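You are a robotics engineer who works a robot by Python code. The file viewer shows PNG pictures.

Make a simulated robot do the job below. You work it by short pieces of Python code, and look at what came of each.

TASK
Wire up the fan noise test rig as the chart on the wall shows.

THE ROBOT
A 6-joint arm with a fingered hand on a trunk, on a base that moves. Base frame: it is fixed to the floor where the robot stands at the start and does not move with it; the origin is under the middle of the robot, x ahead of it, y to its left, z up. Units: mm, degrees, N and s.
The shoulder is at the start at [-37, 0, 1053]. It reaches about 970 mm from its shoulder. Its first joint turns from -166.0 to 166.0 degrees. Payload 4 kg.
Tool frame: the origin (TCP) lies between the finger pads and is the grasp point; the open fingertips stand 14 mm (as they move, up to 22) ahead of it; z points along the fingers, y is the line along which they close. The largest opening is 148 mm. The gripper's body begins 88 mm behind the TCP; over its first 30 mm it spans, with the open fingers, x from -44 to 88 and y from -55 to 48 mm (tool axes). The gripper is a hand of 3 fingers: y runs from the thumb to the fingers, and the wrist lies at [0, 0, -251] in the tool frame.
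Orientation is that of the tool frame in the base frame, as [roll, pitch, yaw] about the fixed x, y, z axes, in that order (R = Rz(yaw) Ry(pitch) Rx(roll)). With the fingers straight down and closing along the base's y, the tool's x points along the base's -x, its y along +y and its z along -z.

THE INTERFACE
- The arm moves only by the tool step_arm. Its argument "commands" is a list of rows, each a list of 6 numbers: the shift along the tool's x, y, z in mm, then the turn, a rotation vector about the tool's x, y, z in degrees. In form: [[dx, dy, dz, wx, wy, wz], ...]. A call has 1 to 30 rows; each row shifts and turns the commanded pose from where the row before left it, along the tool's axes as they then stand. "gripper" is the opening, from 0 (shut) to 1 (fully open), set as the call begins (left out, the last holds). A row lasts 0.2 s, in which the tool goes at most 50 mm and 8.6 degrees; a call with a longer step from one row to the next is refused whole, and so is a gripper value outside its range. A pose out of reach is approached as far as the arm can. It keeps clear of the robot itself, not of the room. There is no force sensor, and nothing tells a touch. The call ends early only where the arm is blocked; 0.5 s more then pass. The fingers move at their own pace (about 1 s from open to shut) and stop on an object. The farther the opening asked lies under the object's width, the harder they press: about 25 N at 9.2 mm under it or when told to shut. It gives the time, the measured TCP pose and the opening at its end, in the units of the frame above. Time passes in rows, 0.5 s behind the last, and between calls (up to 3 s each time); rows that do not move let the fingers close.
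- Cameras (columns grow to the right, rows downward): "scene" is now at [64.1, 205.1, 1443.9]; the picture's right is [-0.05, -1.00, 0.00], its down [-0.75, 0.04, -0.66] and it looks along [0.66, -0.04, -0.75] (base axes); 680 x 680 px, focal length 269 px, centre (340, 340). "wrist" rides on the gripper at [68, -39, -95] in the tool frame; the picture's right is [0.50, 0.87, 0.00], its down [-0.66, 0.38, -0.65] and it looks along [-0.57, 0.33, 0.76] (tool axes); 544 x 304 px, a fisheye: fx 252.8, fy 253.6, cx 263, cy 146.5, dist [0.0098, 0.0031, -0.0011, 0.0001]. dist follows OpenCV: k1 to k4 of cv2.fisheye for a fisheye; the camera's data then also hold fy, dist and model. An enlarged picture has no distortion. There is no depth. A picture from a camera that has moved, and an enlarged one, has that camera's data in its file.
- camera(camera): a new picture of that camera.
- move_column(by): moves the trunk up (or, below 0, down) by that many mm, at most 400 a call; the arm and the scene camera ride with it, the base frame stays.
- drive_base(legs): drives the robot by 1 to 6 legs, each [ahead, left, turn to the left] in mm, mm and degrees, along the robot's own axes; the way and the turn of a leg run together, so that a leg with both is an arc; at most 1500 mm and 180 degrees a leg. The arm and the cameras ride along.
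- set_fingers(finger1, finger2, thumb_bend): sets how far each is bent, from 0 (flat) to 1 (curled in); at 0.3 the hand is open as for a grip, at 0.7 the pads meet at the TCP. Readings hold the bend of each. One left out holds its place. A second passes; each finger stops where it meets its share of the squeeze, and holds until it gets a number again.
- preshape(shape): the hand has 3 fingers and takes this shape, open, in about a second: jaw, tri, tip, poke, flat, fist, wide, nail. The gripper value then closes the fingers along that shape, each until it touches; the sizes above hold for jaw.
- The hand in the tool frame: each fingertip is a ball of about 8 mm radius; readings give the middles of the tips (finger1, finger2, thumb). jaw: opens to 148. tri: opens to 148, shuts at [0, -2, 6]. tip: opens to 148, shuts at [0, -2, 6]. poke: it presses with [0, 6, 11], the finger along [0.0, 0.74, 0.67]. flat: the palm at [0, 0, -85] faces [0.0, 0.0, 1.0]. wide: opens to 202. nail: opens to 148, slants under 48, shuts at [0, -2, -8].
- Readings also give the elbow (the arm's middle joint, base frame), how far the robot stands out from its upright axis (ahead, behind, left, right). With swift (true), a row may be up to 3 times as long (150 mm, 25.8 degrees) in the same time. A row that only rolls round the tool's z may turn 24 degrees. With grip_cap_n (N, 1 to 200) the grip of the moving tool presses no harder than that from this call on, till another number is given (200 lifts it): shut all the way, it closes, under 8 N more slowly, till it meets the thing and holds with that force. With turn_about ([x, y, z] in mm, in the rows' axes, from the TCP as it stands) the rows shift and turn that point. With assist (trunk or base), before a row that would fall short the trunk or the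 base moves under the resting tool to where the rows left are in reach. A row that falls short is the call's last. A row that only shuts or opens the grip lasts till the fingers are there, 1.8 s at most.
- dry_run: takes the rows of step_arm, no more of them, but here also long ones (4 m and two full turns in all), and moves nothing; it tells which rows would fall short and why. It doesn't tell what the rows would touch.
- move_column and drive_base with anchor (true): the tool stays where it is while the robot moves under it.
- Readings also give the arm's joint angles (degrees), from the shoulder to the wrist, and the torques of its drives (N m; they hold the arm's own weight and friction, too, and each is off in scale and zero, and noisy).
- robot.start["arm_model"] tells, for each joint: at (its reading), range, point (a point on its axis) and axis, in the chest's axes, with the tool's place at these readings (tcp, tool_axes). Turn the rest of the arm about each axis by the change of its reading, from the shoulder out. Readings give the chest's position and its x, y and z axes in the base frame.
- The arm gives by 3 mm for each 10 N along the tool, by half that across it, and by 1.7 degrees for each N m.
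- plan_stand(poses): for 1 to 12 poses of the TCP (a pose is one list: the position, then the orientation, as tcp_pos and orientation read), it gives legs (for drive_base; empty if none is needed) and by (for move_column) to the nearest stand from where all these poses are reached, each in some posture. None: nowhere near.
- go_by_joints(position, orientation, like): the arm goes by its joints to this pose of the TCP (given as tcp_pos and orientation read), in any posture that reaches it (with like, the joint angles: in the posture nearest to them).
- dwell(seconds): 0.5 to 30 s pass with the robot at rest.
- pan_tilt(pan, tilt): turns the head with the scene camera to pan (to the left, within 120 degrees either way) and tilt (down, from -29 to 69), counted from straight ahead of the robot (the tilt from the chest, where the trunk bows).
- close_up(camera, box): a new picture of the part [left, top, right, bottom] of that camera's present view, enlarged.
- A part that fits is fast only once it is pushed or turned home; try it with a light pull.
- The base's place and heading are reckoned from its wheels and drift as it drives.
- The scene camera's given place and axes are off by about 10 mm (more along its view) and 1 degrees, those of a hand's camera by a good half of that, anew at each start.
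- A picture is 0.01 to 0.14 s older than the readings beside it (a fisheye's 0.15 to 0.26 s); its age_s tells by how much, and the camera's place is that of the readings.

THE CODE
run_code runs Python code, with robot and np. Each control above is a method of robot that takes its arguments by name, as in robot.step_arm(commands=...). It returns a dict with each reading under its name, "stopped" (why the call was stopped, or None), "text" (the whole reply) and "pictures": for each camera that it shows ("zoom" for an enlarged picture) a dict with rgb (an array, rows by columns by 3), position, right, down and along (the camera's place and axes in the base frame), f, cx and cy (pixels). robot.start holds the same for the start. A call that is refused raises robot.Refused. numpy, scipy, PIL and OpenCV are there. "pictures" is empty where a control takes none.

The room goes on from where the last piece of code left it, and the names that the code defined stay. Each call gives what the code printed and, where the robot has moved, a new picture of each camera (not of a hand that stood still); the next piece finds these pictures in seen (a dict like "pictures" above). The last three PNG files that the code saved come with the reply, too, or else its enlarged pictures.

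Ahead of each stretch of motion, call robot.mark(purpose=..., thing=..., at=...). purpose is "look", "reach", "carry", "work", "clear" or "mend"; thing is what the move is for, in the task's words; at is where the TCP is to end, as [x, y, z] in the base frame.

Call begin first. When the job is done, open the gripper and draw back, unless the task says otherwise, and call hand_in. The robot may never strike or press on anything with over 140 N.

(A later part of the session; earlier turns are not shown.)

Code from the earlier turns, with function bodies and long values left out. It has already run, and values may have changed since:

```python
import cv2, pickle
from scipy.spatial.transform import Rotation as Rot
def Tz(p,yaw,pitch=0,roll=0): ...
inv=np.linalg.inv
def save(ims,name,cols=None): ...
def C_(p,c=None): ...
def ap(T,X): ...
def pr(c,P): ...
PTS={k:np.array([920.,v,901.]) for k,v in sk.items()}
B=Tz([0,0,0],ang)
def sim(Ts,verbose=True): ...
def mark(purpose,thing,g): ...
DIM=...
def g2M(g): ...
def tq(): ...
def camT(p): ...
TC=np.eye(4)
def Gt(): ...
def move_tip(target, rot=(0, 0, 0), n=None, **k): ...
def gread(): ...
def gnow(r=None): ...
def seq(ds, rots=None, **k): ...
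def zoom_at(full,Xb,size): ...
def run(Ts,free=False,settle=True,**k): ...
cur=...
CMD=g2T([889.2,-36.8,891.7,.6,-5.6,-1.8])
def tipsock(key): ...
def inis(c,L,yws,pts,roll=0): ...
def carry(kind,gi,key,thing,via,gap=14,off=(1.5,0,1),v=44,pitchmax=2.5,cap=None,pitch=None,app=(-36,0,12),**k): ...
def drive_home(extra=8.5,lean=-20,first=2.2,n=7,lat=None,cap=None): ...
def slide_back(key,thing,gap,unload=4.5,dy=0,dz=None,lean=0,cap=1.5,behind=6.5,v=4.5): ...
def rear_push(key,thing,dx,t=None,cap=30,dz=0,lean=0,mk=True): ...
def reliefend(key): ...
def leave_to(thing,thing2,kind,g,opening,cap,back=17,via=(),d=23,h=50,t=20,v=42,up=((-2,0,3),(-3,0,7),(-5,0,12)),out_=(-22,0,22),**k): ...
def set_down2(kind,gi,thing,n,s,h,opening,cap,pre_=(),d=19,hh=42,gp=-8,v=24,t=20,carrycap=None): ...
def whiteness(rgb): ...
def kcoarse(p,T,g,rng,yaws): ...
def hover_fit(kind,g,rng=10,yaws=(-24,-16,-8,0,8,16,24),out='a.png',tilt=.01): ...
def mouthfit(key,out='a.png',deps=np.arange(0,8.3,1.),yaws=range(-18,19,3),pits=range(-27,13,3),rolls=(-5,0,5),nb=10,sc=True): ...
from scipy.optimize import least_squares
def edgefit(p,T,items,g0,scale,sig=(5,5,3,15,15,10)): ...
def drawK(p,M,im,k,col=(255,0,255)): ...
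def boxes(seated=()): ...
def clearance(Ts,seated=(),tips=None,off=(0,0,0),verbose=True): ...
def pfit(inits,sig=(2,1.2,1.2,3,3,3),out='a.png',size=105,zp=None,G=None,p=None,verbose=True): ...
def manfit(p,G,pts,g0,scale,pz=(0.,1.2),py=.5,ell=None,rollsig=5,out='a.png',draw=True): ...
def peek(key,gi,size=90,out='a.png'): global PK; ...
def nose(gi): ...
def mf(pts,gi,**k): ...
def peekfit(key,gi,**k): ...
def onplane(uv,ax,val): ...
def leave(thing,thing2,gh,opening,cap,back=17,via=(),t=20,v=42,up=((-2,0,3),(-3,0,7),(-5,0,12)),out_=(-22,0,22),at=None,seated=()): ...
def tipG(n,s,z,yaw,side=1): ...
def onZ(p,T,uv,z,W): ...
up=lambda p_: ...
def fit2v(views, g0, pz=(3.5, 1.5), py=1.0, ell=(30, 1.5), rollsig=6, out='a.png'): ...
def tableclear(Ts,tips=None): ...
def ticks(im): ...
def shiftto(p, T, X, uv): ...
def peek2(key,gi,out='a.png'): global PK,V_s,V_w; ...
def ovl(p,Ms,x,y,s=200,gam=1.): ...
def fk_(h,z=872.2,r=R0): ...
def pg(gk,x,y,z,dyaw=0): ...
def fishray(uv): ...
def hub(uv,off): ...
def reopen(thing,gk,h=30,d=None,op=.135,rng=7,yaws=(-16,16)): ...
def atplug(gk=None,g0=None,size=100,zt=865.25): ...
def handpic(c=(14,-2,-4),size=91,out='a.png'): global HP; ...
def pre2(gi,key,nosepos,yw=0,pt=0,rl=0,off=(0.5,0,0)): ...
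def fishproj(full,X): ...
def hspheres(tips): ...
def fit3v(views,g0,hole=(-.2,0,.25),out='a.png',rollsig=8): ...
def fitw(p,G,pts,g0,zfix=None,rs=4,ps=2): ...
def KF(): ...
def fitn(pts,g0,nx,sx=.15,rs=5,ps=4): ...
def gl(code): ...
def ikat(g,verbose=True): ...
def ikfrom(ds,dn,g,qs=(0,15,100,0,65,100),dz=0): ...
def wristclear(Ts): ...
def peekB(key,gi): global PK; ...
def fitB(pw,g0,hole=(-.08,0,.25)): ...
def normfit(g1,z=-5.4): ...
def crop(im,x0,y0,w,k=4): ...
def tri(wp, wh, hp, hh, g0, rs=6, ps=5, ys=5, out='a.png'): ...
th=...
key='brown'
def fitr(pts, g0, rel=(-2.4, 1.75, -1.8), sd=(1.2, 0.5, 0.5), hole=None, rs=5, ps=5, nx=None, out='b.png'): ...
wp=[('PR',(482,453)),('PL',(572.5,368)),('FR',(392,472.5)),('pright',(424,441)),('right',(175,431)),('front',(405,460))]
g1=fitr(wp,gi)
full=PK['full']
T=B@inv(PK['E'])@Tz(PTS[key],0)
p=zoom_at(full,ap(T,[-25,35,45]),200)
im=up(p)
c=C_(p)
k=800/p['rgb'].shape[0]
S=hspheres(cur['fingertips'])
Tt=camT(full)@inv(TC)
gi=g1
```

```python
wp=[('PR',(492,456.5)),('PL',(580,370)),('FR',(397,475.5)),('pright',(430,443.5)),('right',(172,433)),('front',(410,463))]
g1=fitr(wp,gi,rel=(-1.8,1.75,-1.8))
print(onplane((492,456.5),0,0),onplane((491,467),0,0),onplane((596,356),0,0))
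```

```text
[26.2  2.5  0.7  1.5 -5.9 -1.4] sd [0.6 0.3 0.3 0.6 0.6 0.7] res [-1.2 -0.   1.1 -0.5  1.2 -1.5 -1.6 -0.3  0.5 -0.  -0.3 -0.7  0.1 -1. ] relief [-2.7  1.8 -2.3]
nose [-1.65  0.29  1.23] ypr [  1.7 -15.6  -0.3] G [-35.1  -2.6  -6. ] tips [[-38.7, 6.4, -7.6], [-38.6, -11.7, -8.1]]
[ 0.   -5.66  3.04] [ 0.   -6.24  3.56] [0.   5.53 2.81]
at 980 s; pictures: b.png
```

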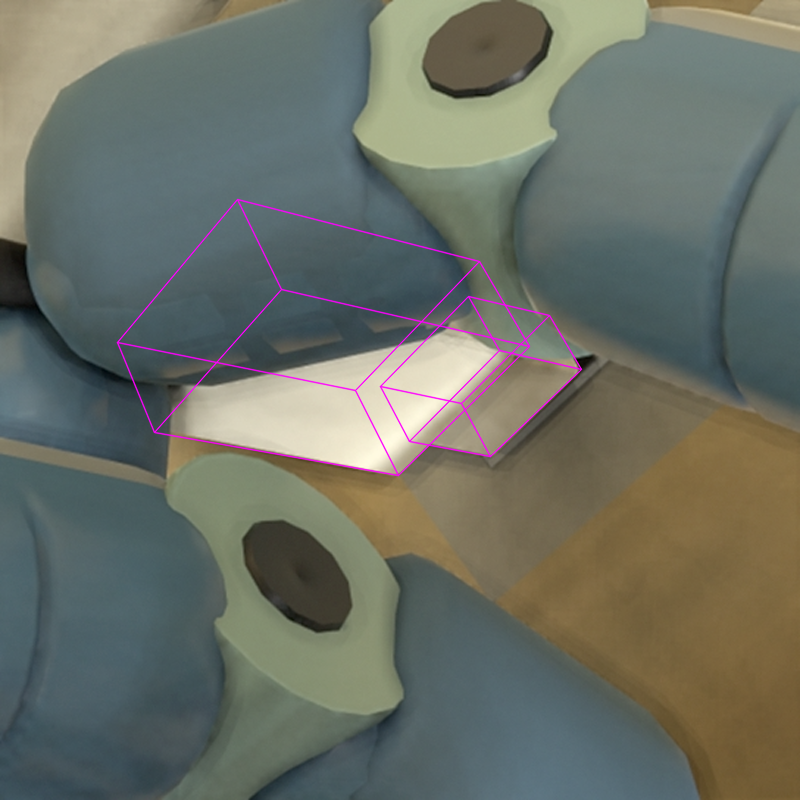

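```python
gi=g1
seq([[.3,-.1,-1.05],[1.6,0,0],[1.6,0,0]]);tq()
peek2(key,gi)
save([crop(up(PK['p']),370,300,200),crop(up(PK['p']),450,300,200)],'b.png')
clearance([CMD]);
```

```text
t 980.8 G [ 921.3 -183.4  985.7    0.3  -10.     1.3] read-cmd [0.2 0.8 0.2 0.1 0.2 0.2] q [-3 19 80  0 40  2] tips [[8.6, 0.8, -10.9], [-9.1, 2.0, -10.2], [0.3, 28.5, -39.1]] [0.75, 0.75, 1.0]
tq [ -0.17 -19.8   -8.32   0.07  -0.93   0.06]
nose [ 1.33  0.18 -0.24] ypr [  1.7 -15.6  -0.3] G [-32.1  -2.7  -7.5] tips [[-37.2, 5.9, -9.1], [-35.6, -11.8, -9.5]]
{'ctrl': (24.0, 0, 15), 'board': (20.1, 0, 44), 'fan_grey': (19.7, 0, 9), 'fan_brown': (3.8, 0, 10), 'fan_white': (15.8, 0, 24)}
at 981 s; pictures: scene, wrist, a.png, b.png
```

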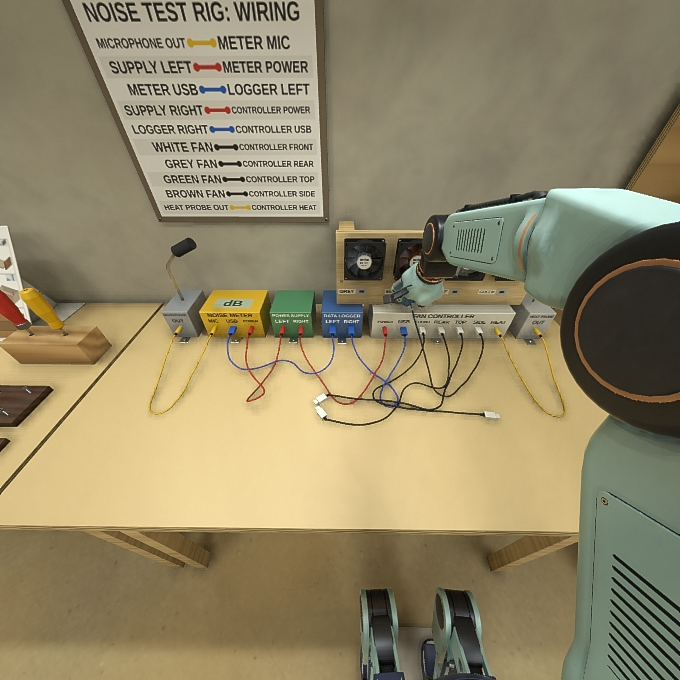

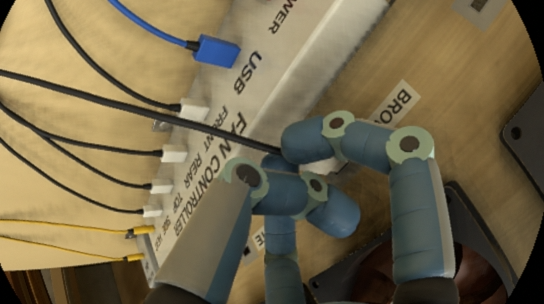

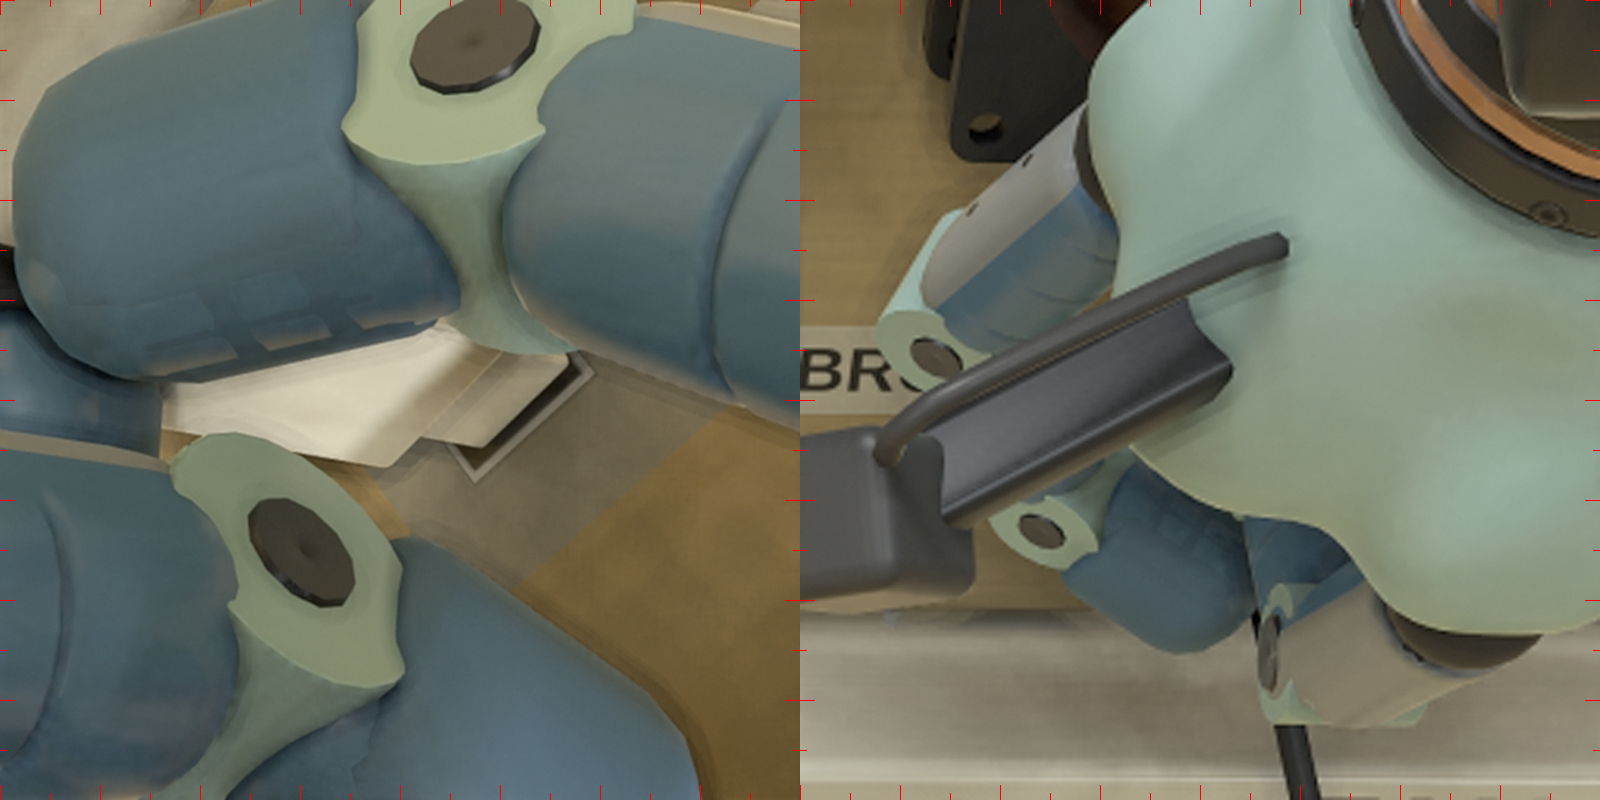

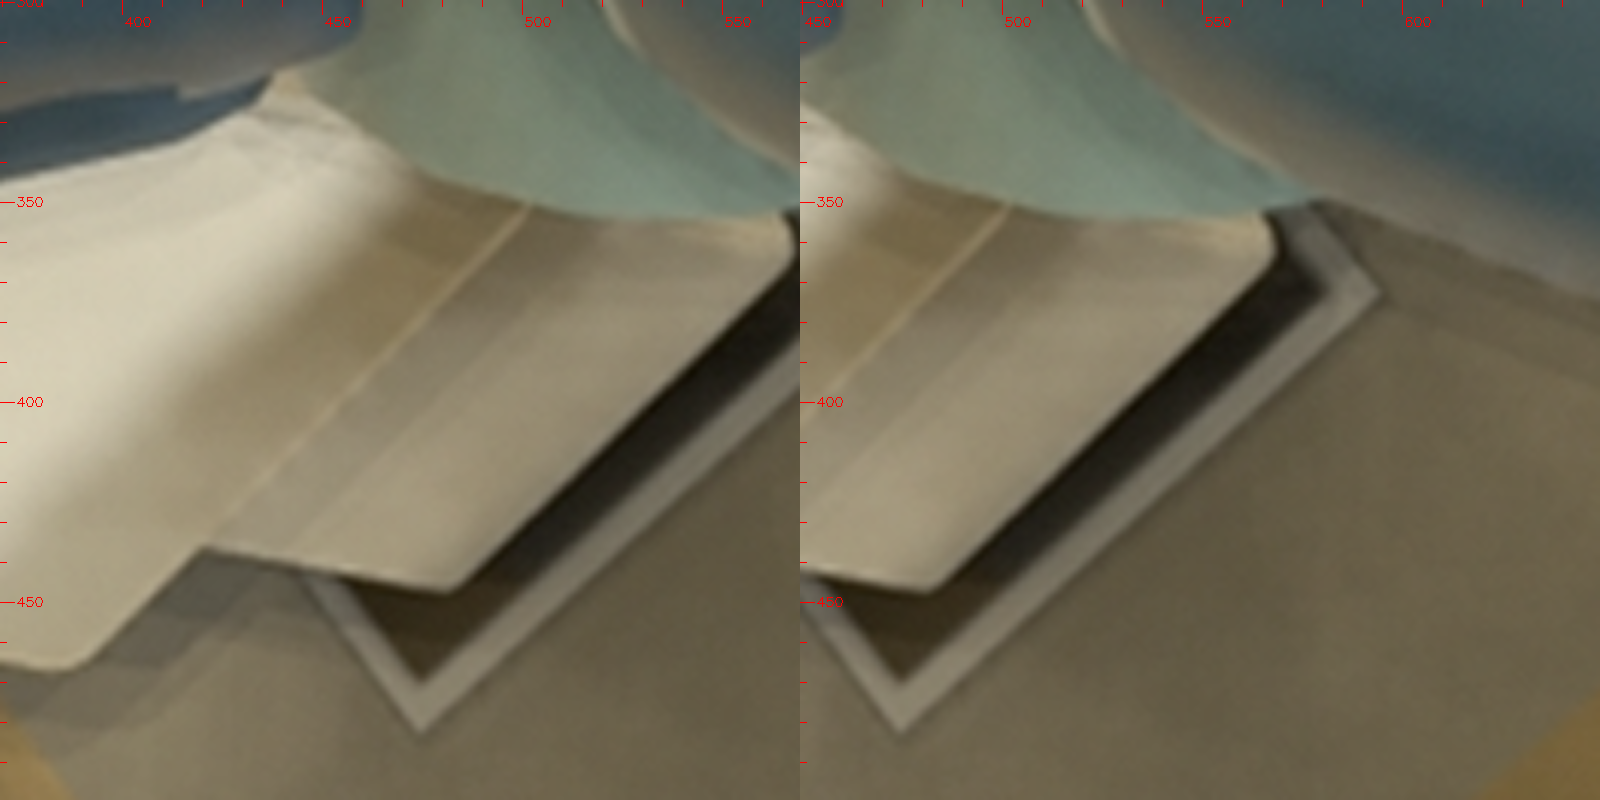

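```python
wp=[('PR',(483,448.5)),('PL',(570,362)),('FR',(387.5,468.5)),('pright',(420.5,436)),('right',(163,428)),('front',(400,457))]
g1=fitr(wp,gi,rel=(-2.7,1.8,-2.3))
for x in(0,-1.35):print(onplane((483,448.5),0,x),onplane((570,362),0,x))
print(onplane((475,470),0,0),onplane((581,372.5),0,0))
print(gread(),gnow())
```

```text
[25.8  2.8  0.5  2.1 -5.9 -1.5] sd [0.6 0.3 0.3 0.6 0.6 0.7] res [-1.   0.2  1.1 -0.6  1.4 -1.5 -1.8 -0.2  0.9 -0.  -0.  -0.3 -0.2 -0.5] relief [-3.   1.7 -2.5]
nose [ 0.99  0.49 -0.48] ypr [  2.3 -15.7  -0.5] G [-32.1  -2.7  -7.5] tips [[-37.2, 5.9, -9.1], [-35.6, -11.8, -9.5]]
[ 0.   -4.05  2.19] [0.   5.3  1.89]
[-1.35 -3.34  2.63] [-1.35  5.91  2.32]
[ 0.   -5.59  2.94] [0.   5.44 2.94]
[ 921.5  -182.6   985.95    0.41   -9.8     1.42] [ 921.28 -183.43  985.71    0.31   -9.95    1.26]
at 981 s; pictures: b.png
```

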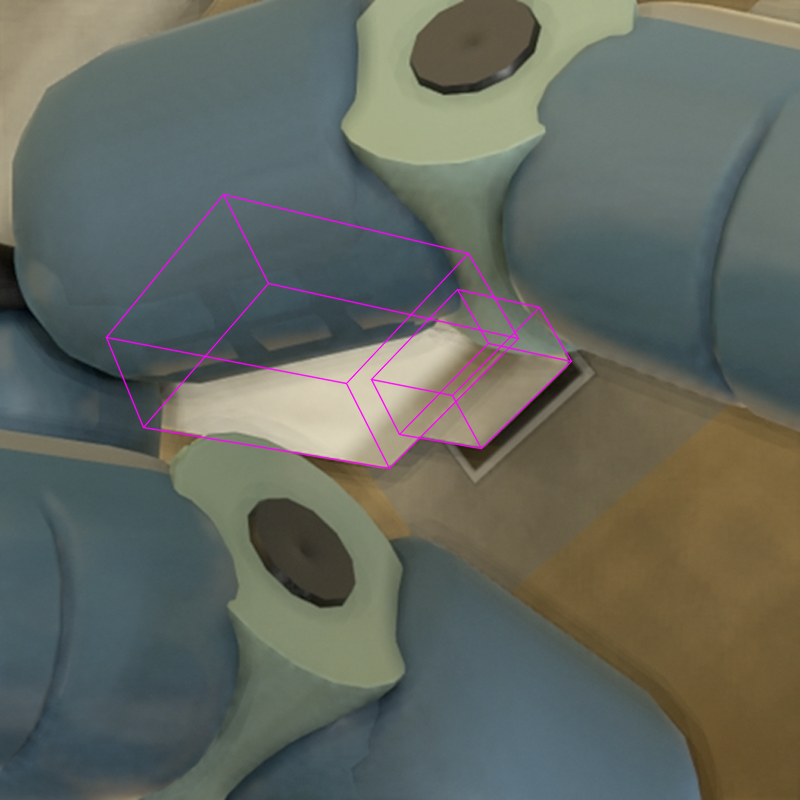

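```python
gi=g1
seq([[-1.3,0,.15],[0.2,0,.15],[1.3,0,0],[1.2,0,0.1]],[(0,0,-.6),(0.4,0,-.9),(0,0,0),(0,0,0)]);tq()
peek2(key,gi)
save([crop(up(PK['p']),370,300,200),crop(up(PK['p']),450,300,200)],'b.png')
clearance([CMD]);
```

```text
t 982.0 G [ 922.7 -183.4  986.1   -1.3   -9.9    1.7] read-cmd [ 0.4 -0.8  0.5  0.2  0.2 -0.3] q [-3 19 80 -2 40  5] tips [[8.5, -0.3, -11.2], [-8.7, 0.4, -10.8], [0.3, 28.5, -39.1]] [0.76, 0.75, 1.0]
tq [ -0.27 -19.68  -9.85   0.17  -1.54   0.03]
nose [ 2.42 -0.25  0.58] ypr [  1.  -15.7  -0.5] G [-30.7  -2.7  -6.5] tips [[-36.7, 6.0, -8.4], [-36.1, -11.2, -8.7]]
{'ctrl': (24.1, 0, 15), 'board': (18.7, 0, 44), 'fan_grey': (19.1, 0, 9), 'fan_brown': (1.6, 0, 10), 'fan_white': (16.1, 0, 24)}
at 982 s; pictures: scene, wrist, a.png, b.png
```

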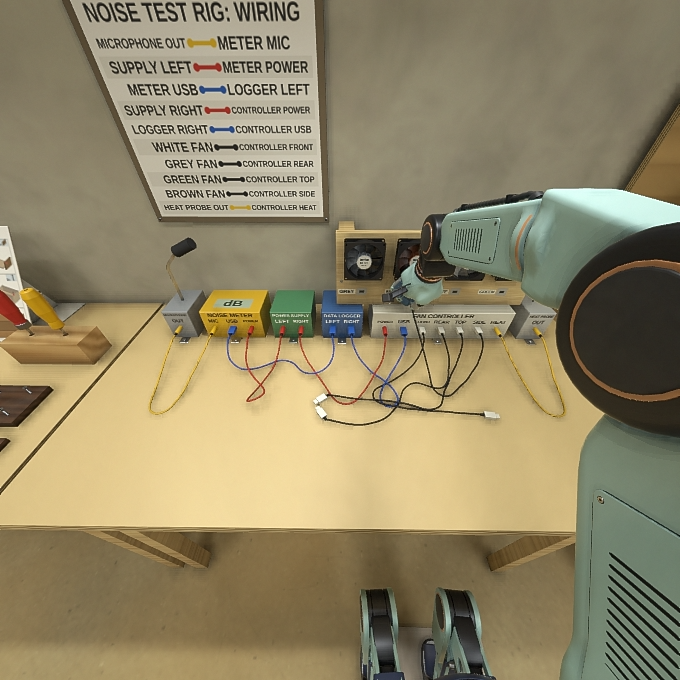

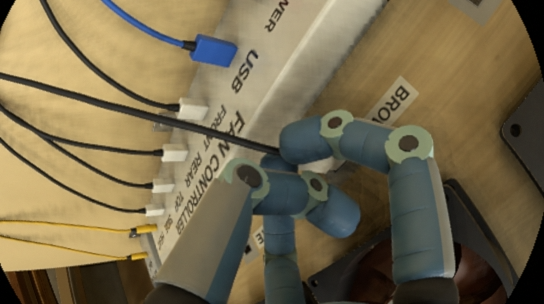

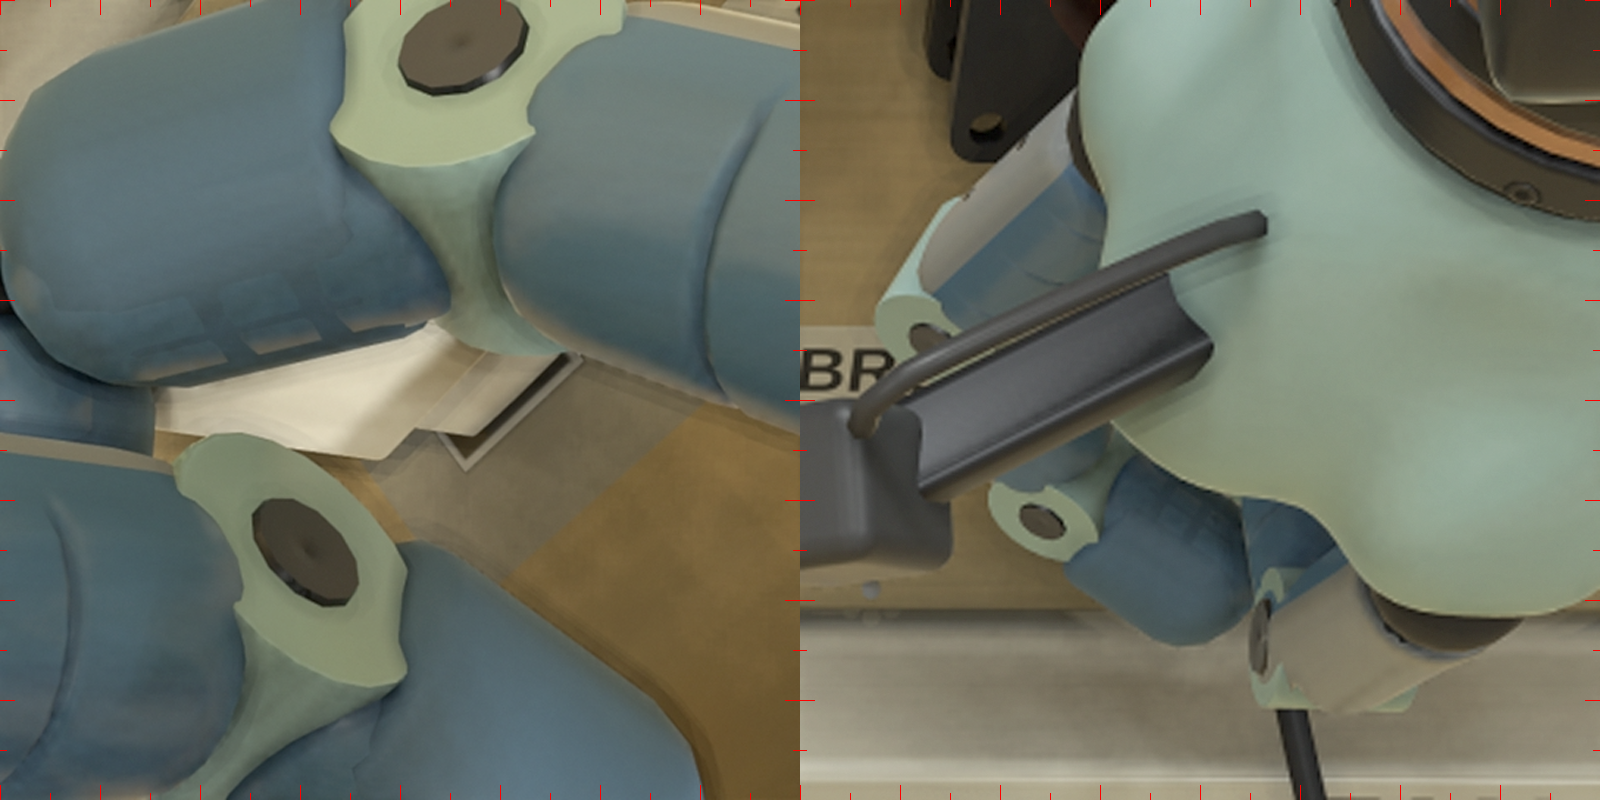

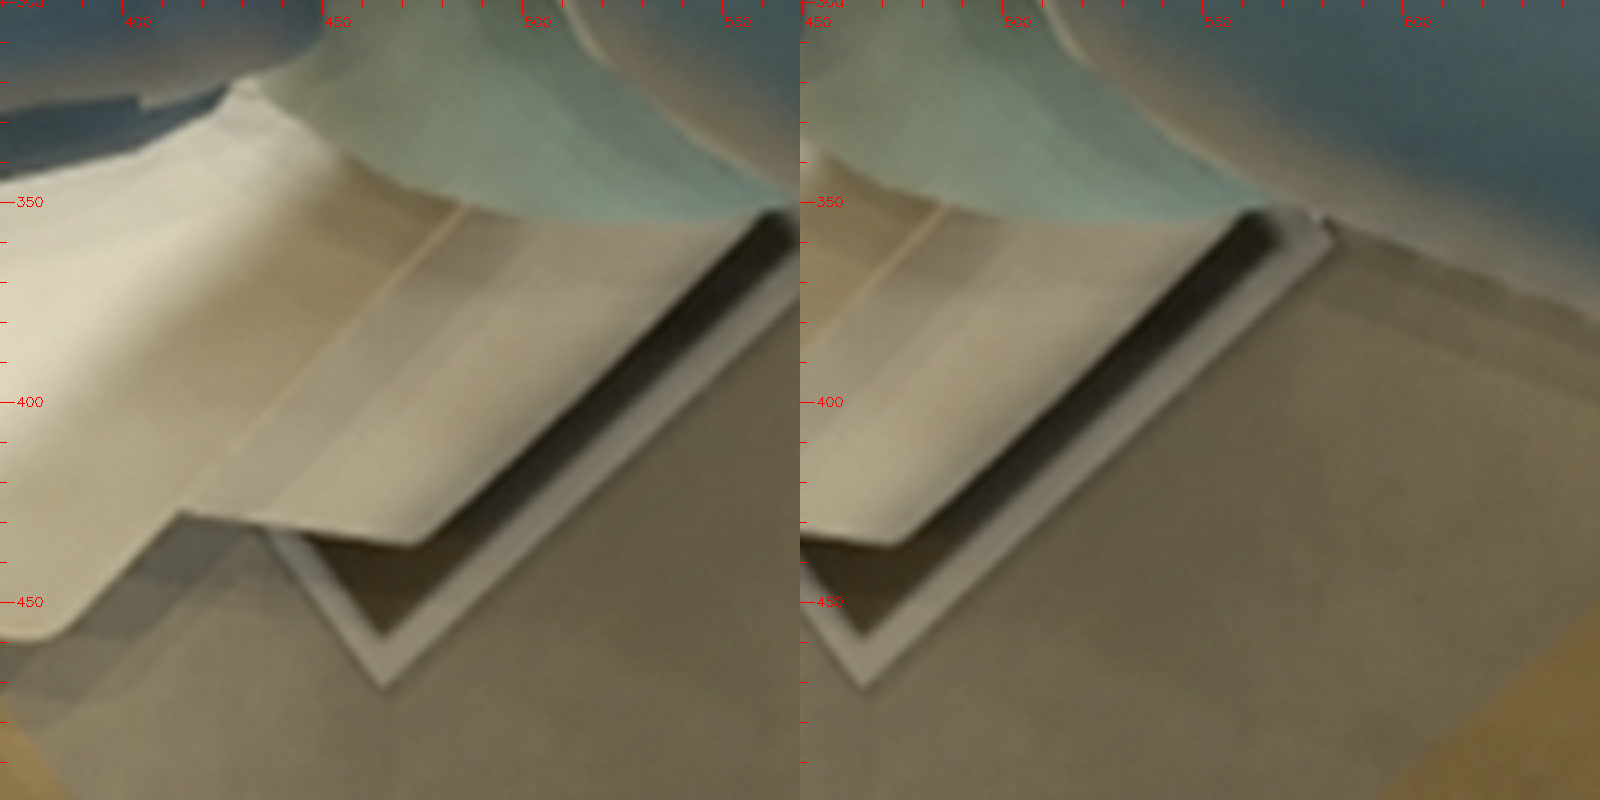

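```python
def arc(th0,th1,lean,dx=0,dy=0,yaw=0,roll=0,n=3,L=37.,about=(-5,0,-1),go=True,**k):
    # the pinch rises on an arc about the nose (plug's tilt th0 -> th1) while the hand leans back about the pinch
    T=CMD.copy();P=ap(T@Gt(),about);Ts=[]
    for f in np.linspace(0,1,n+1):
        a=np.radians(th0+(th1-th0)*f);a0=np.radians(th0);d=np.array([-L*(np.cos(a)-np.cos(a0))+dx*f,dy*f,-L*(np.sin(a)-np.sin(a0))])
        R=Rot.from_rotvec(B[:3,:3]@np.radians([roll*f,lean*f,yaw*f])).as_matrix();E=np.eye(4);E[:3,:3]=R;E[:3,3]=P-R@P+B[:3,:3]@d;Ts.append(E@T)
    print([clearance([t],verbose=False).get('fan_'+key,(25,))[0] for t in Ts]);ok,Q=sim(Ts)
    if go and ok:run(Ts,**k);tq()
wp=[('PR',(474,436.5)),('FR',(381.5,460.5)),('pright',(415,427.5)),('right',(157,428)),('front',(395,447)),('front',(485,352)),('pfront',(555,356))]
g1=fitr(wp,gi,rel=(-4.5,1.8,-2.0))
print(onplane((474,436.5),0,0))
arc(14,9.5,-4.5,dx=-.6,n=2,go=False)
```

```text
[24.4  3.4 -0.1  2.6 -4.1 -1.9] sd [0.6 0.3 0.3 0.5 0.4 0.5] res [ 0.2  0.5  1.1 -1.6 -1.2 -0.3  0.9 -0.1  0.1 -0.1  0.4 -0.   0.6 -0.4] relief [-4.5  2.1 -2.2]
nose [ 1.21  0.49 -0.47] ypr [  1.5 -13.8  -1. ] G [-30.7  -2.7  -6.5] tips [[-36.7, 6.0, -8.4], [-36.1, -11.2, -8.7]]
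[ 0.   -3.97  2.23]
[1.6, 2.8, 3.5]
sim ok True n 2 end [-3. 16. 85. -3. 32.  6.  0.] min [-3. 16. 80. -3. 32.  5.  0.] max [-3. 19. 85. -2. 39.  6.  0.] min|J6| 32.0 maxstep [0. 1. 3. 0. 4. 0.]
at 982 s; pictures: b.png
```

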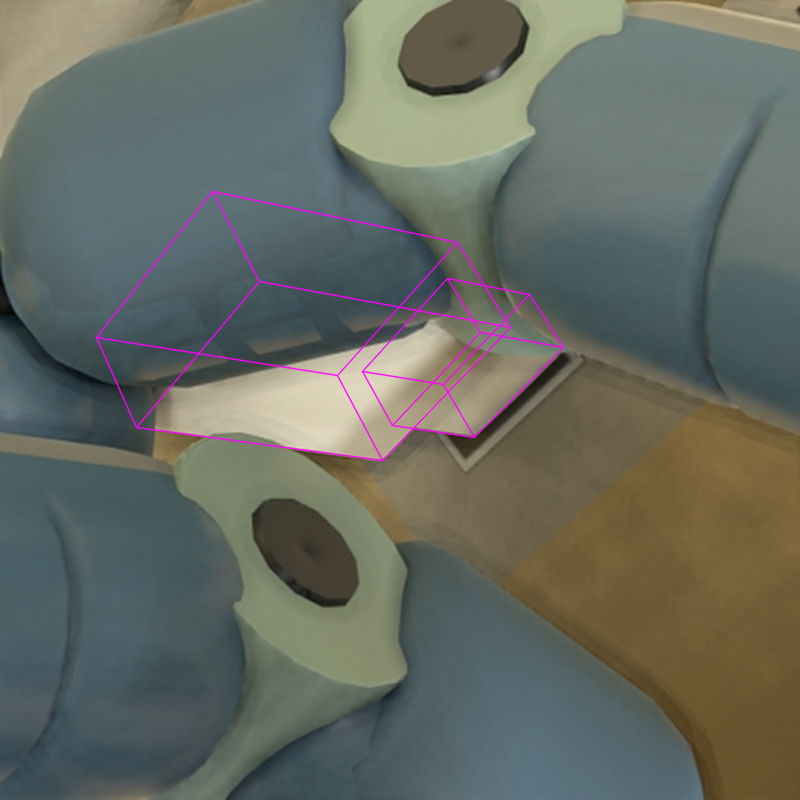

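```python
gi=g1
arc(14,9.5,-4.5,dx=-.6,n=2)
peek2(key,np.array([25,3,-1.,2,0,-1]))
save([crop(up(PK['p']),370,280,200),crop(up(PK['p']),450,280,200)],'b.png')
```

```text
[1.6, 2.8, 3.5]
sim ok True n 2 end [-3. 16. 85. -3. 32.  6.  0.] min [-3. 16. 80. -3. 32.  5.  0.] max [-3. 19. 85. -2. 39.  6.  0.] min|J6| 32.0 maxstep [0. 1. 3. 0. 4. 0.]
t 983.0 G [ 921.3 -183.4  989.3   -1.3  -14.4    1.8] read-cmd [ 1.5 -0.6  0.   0.1  0.2  0.2] q [-3 17 85 -2 32  5] tips [[8.5, -0.3, -11.2], [-8.7, 0.4, -10.8], [-0.4, 28.2, -41.3]] [0.76, 0.75, 1.0]
tq [ -0.41 -19.45  -9.44   0.07  -1.3    0.06]
nose [ 1.47 -0.51  3.63] ypr [  0.9 -14.4   0.4] G [-30.9  -3.1  -3.7] tips [[-36.6, 5.5, -6.0], [-36.1, -11.7, -6.5]]
at 983 s; pictures: scene, wrist, a.png, b.png
```

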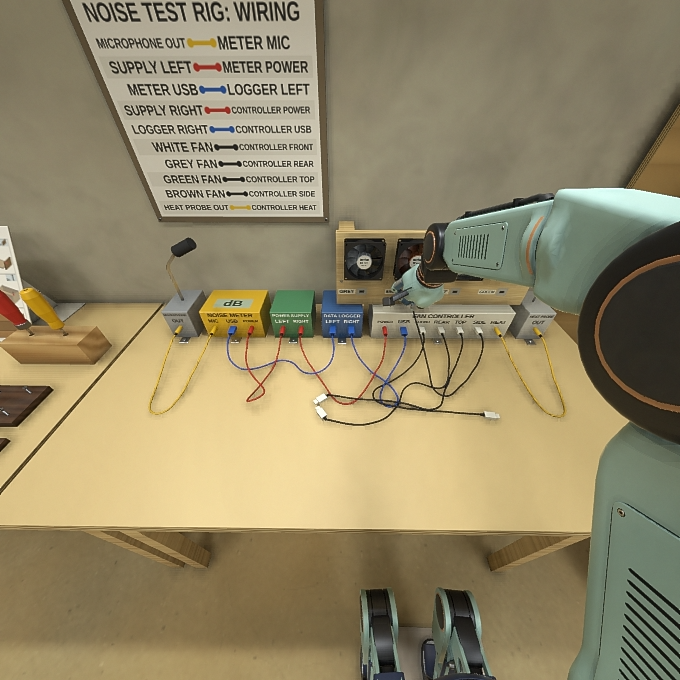

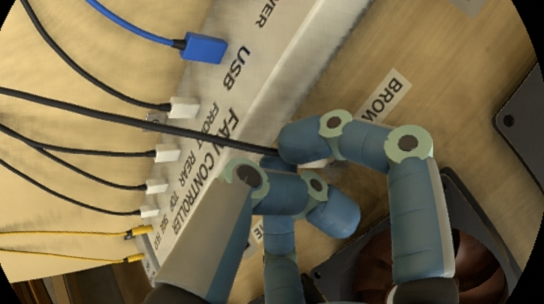

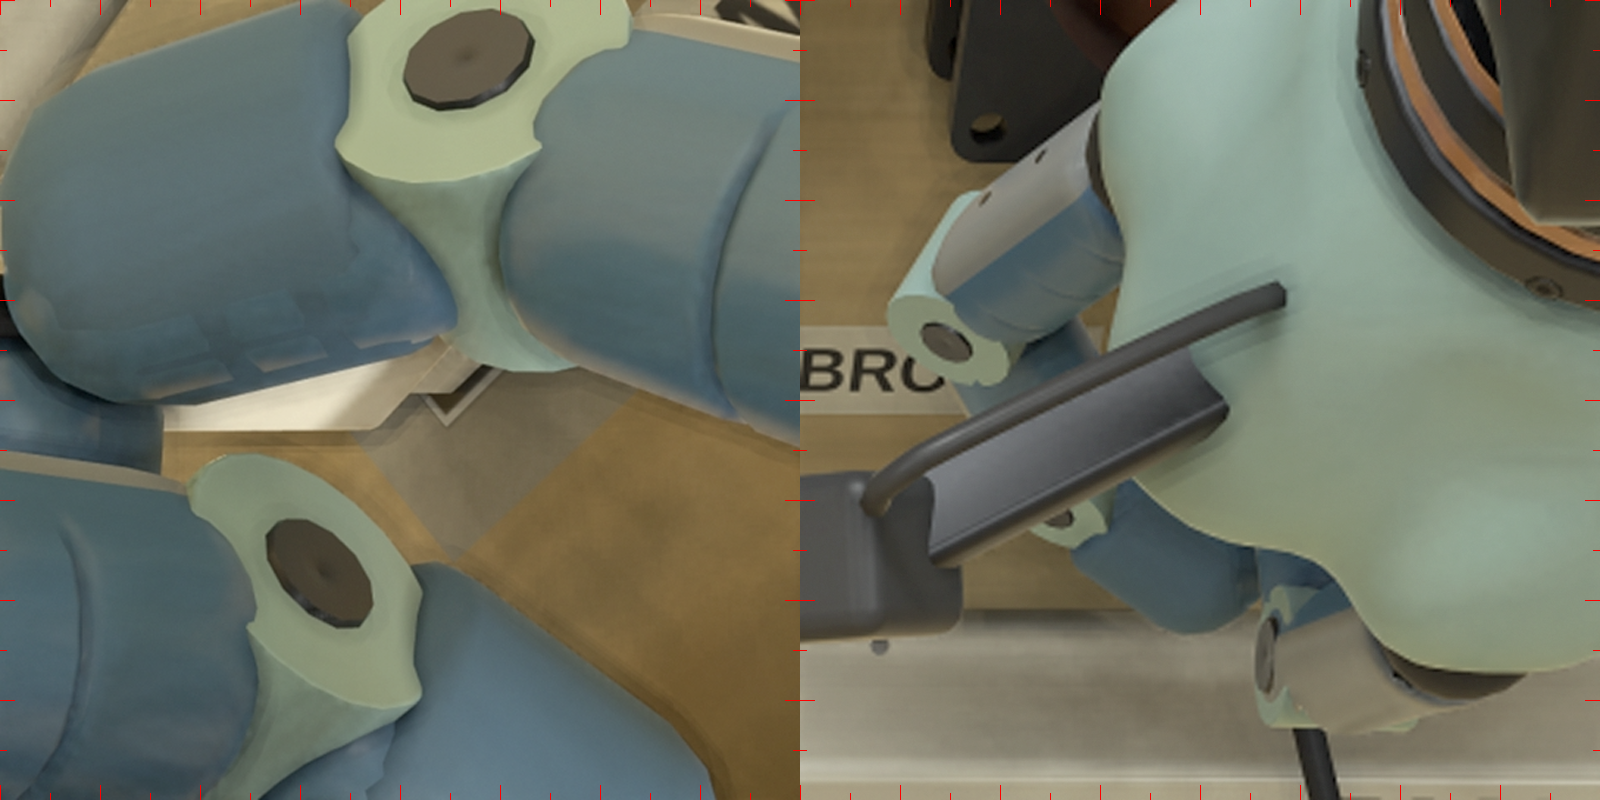

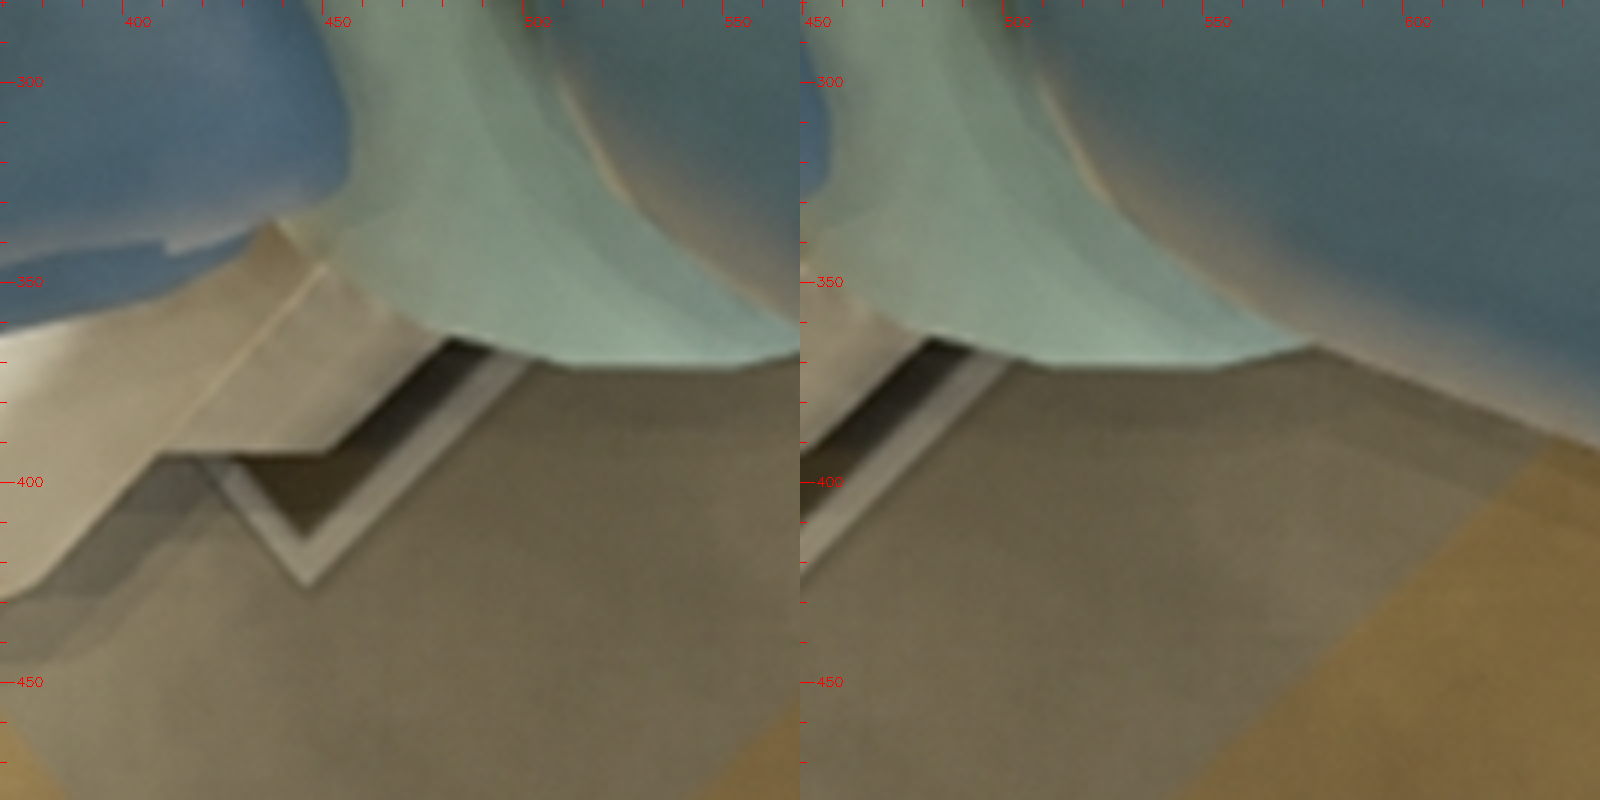

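```python
wp=[('FR',(376,430)),('pright',(412,392.5)),('pright',(448,392.5)),('right',(166,431)),('right',(270,430.5)),('front',(395,407)),('front',(451,345))]
g1=fitr(wp,np.array([24.5,3,-4,2,5,-1.]),rel=(-4.5,1.8,-2.0))
print(onplane((451,392.5),0,0),onplane((445.5,414),0,0),onplane((481,364),0,0))
c=C_(PK['p']);print(pr(c,ap(PK['G']@g2M(g1),KF()['PR'][0]))*800/544)
```

```text
[23.8  3.8 -4.1  3.8  4.1 -1.7] sd [1.1 0.7 0.7 1.7 1.3 1.2] res [ 0.5 -2.3 -1.2 -0.8 -1.   1.2  0.4  0.1 -0.1 -0.2 -0.5  0.2 -0.1] relief [-5.1  1.9 -2.1]
nose [ 1.19  0.67 -0.21] ypr [  2.7 -10.3  -0.8] G [-30.9  -3.1  -3.7] tips [[-36.6, 5.5, -6.0], [-36.1, -11.7, -6.5]]
[ 0.   -4.18  2.13] [ 0.   -5.63  2.95] [ 0.   -0.89  2.23]
[459.31 393.14]
at 983 s; pictures: b.png
```

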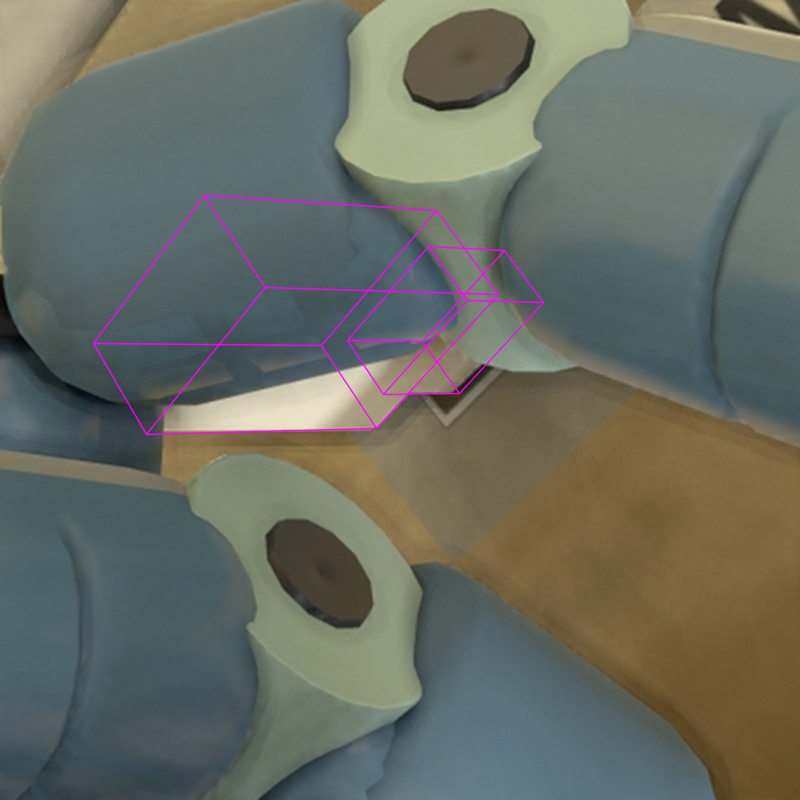

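```python
gi=g1
arc(10,0.5,-8.5,dx=.4,dy=1.9,yaw=-.5,n=4,grip_cap_n=26)
peek2(key,np.array([24,3,-4.,2,8,-1]))
save([crop(up(PK['p']),270,280,200),crop(up(PK['p']),100,280,200)],'b.png')
```

```text
[3.5, 4.1, 4.9, 6.0, 7.0]
sim ok True n 4 end [-4. 13. 93. -8. 19. 11.  0.] min [-4. 13. 85. -8. 19.  6.  0.] max [-3. 16. 93. -3. 32. 11.  0.] min|J6| 19.0 maxstep [0. 1. 2. 2. 3. 2.]
t 984.3 G [ 920.8 -181.6  996.1   -1.9  -22.9    2. ] read-cmd [ 0.2 -0.2 -1.  -0.  -0.   0.4] q [-4 13 93 -6 19 10] tips [[6.5, -0.8, -11.0], [-8.7, 0.4, -10.8], [-0.1, 28.2, -39.8]] [0.76, 0.75, 1.0]
tq [ -0.59 -18.7   -9.82   0.03  -1.66   0.03]
nose [-0.27  2.6  10.59] ypr [  0.5 -14.9   0.3] G [-31.8   0.1   2.8] tips [[-37.4, 6.9, -0.9], [-36.6, -8.4, -0.7]]
at 984 s; pictures: scene, wrist, a.png, b.png
```

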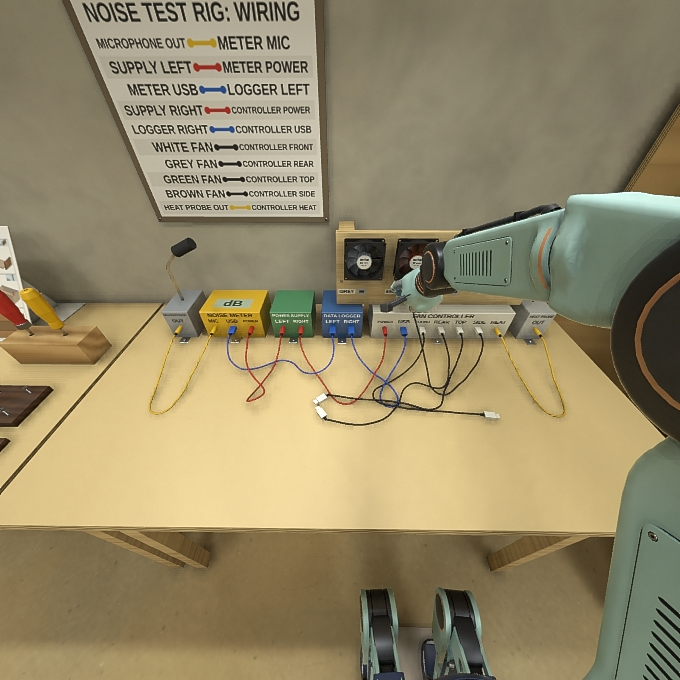

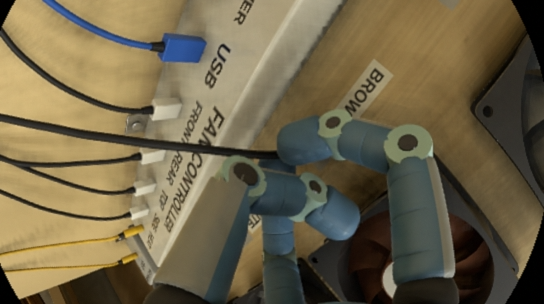

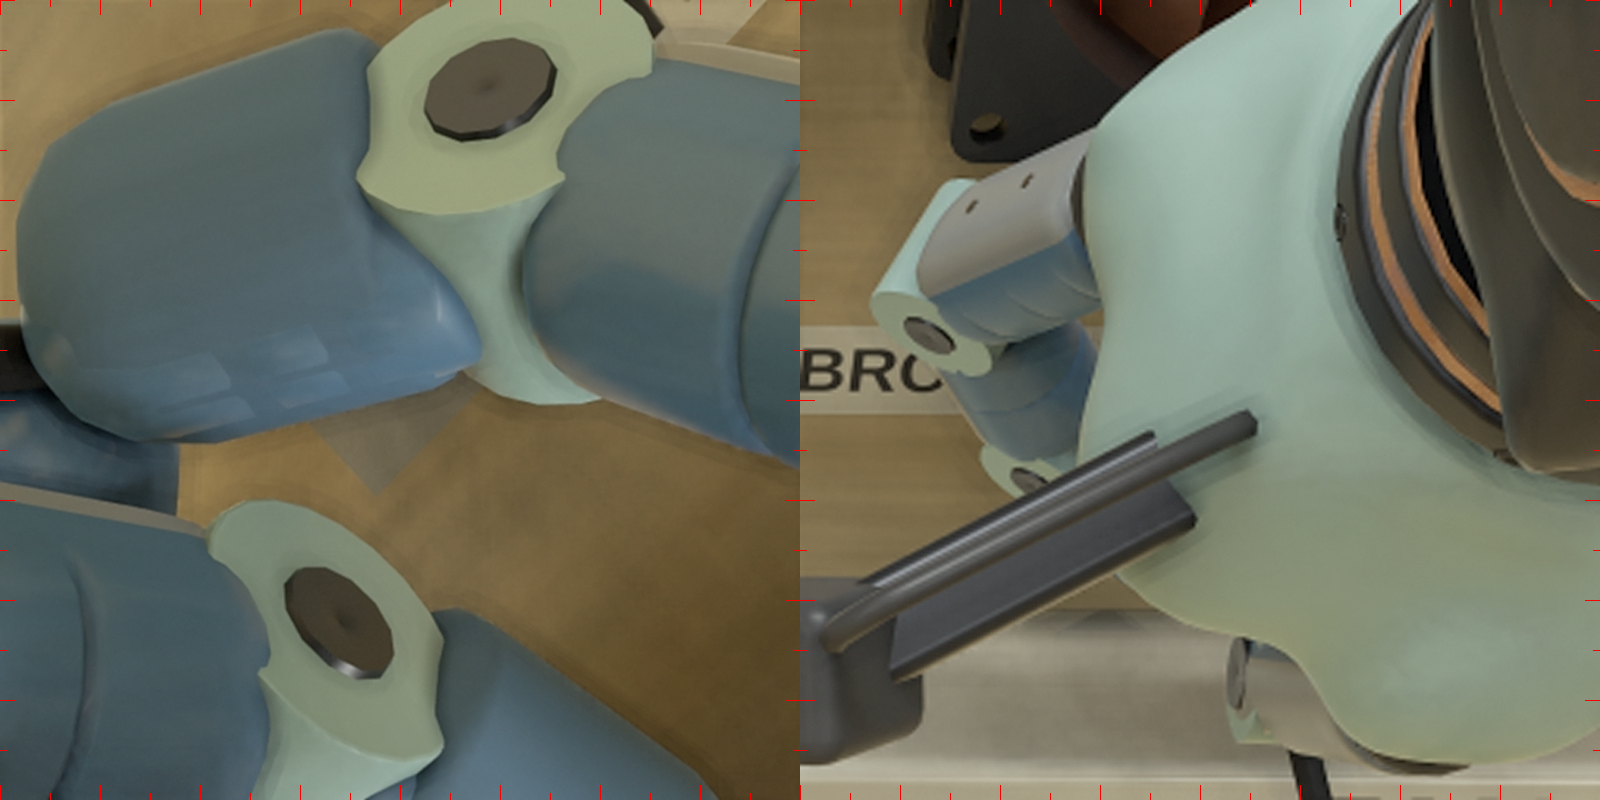

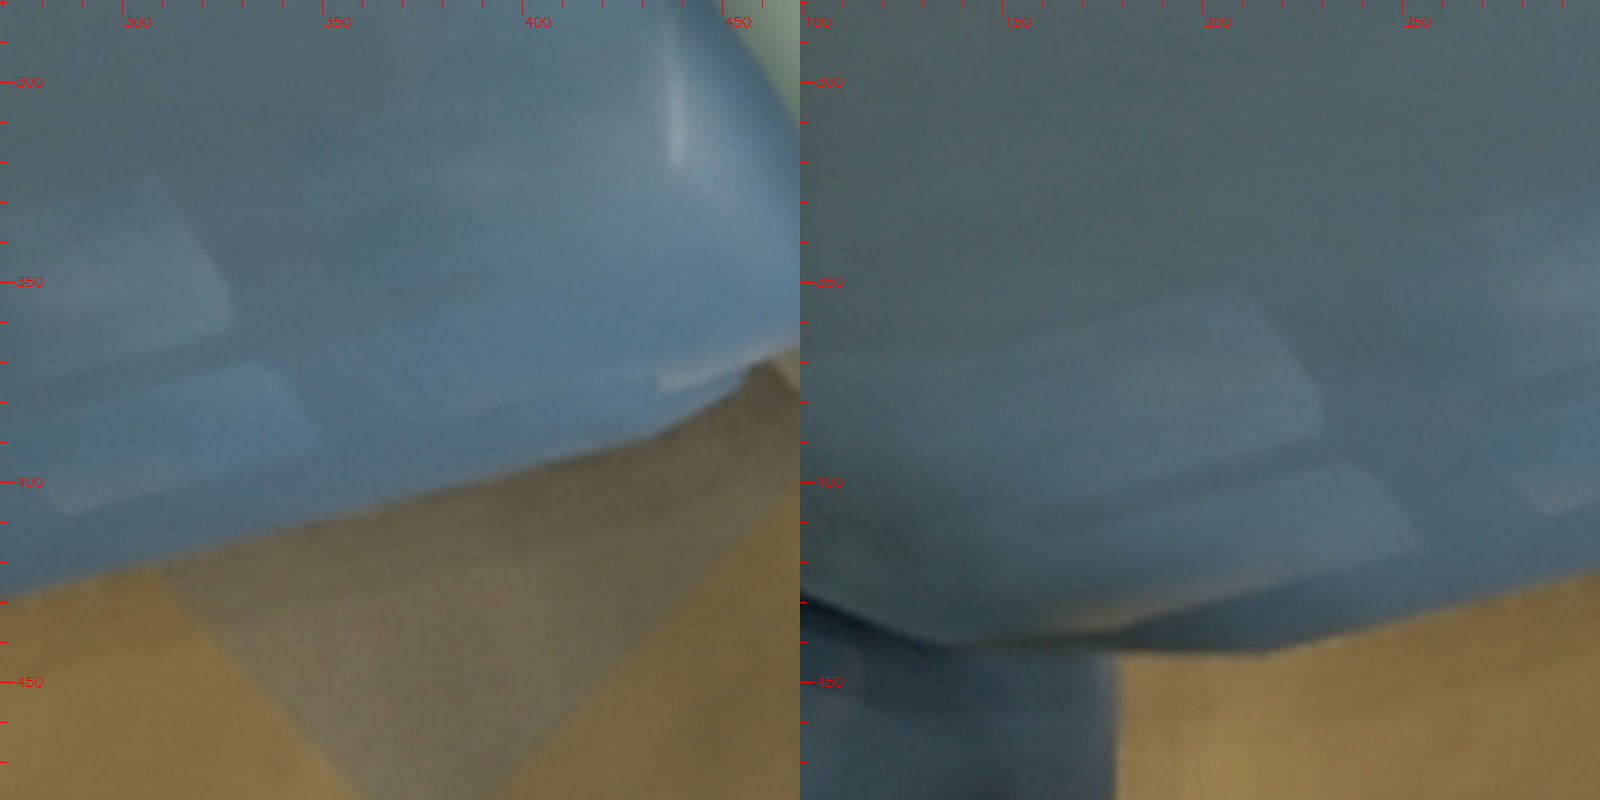

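```python
print(onplane((378,496),0,0))
arc(0,0,-6,dx=7.5,dy=-1.2,n=4,about=(-6,0,-.5))
t=tipsock(key)
```

```text
[  0.   -12.67  11.04]
[7.0, 6.3, 5.7, 5.0, 4.4]
sim ok True n 4 end [ -4.  13.  97. -15.  10.  19.   0.] min [ -4.  13.  93. -15.  10.  11.   0.] max [-4. 13. 97. -8. 19. 19.  0.] min|J6| 10.0 maxstep [0. 0. 1. 3. 2. 3.]
t 985.6 G [ 928.  -182.8  996.6   -2.   -28.9    2.2] read-cmd [-1.   1.  -0.1  0.2  0.1 -0.2] q [ -4  13  97 -15  10  19] tips [[7.3, -3.0, -13.1], [-10.6, -1.1, -11.4], [-0.1, 28.2, -39.8]] [0.77, 0.75, 1.0]
tq [ -0.46 -18.66 -11.62  -0.14  -2.58   0.1 ]
G [-27.   -1.5   3.3] tips [[-35.1, 6.1, -1.3], [-32.8, -11.9, -1.5]] mid [-34.   -2.9  -1.4] 33
at 986 s; pictures: scene, wrist, a.png
```

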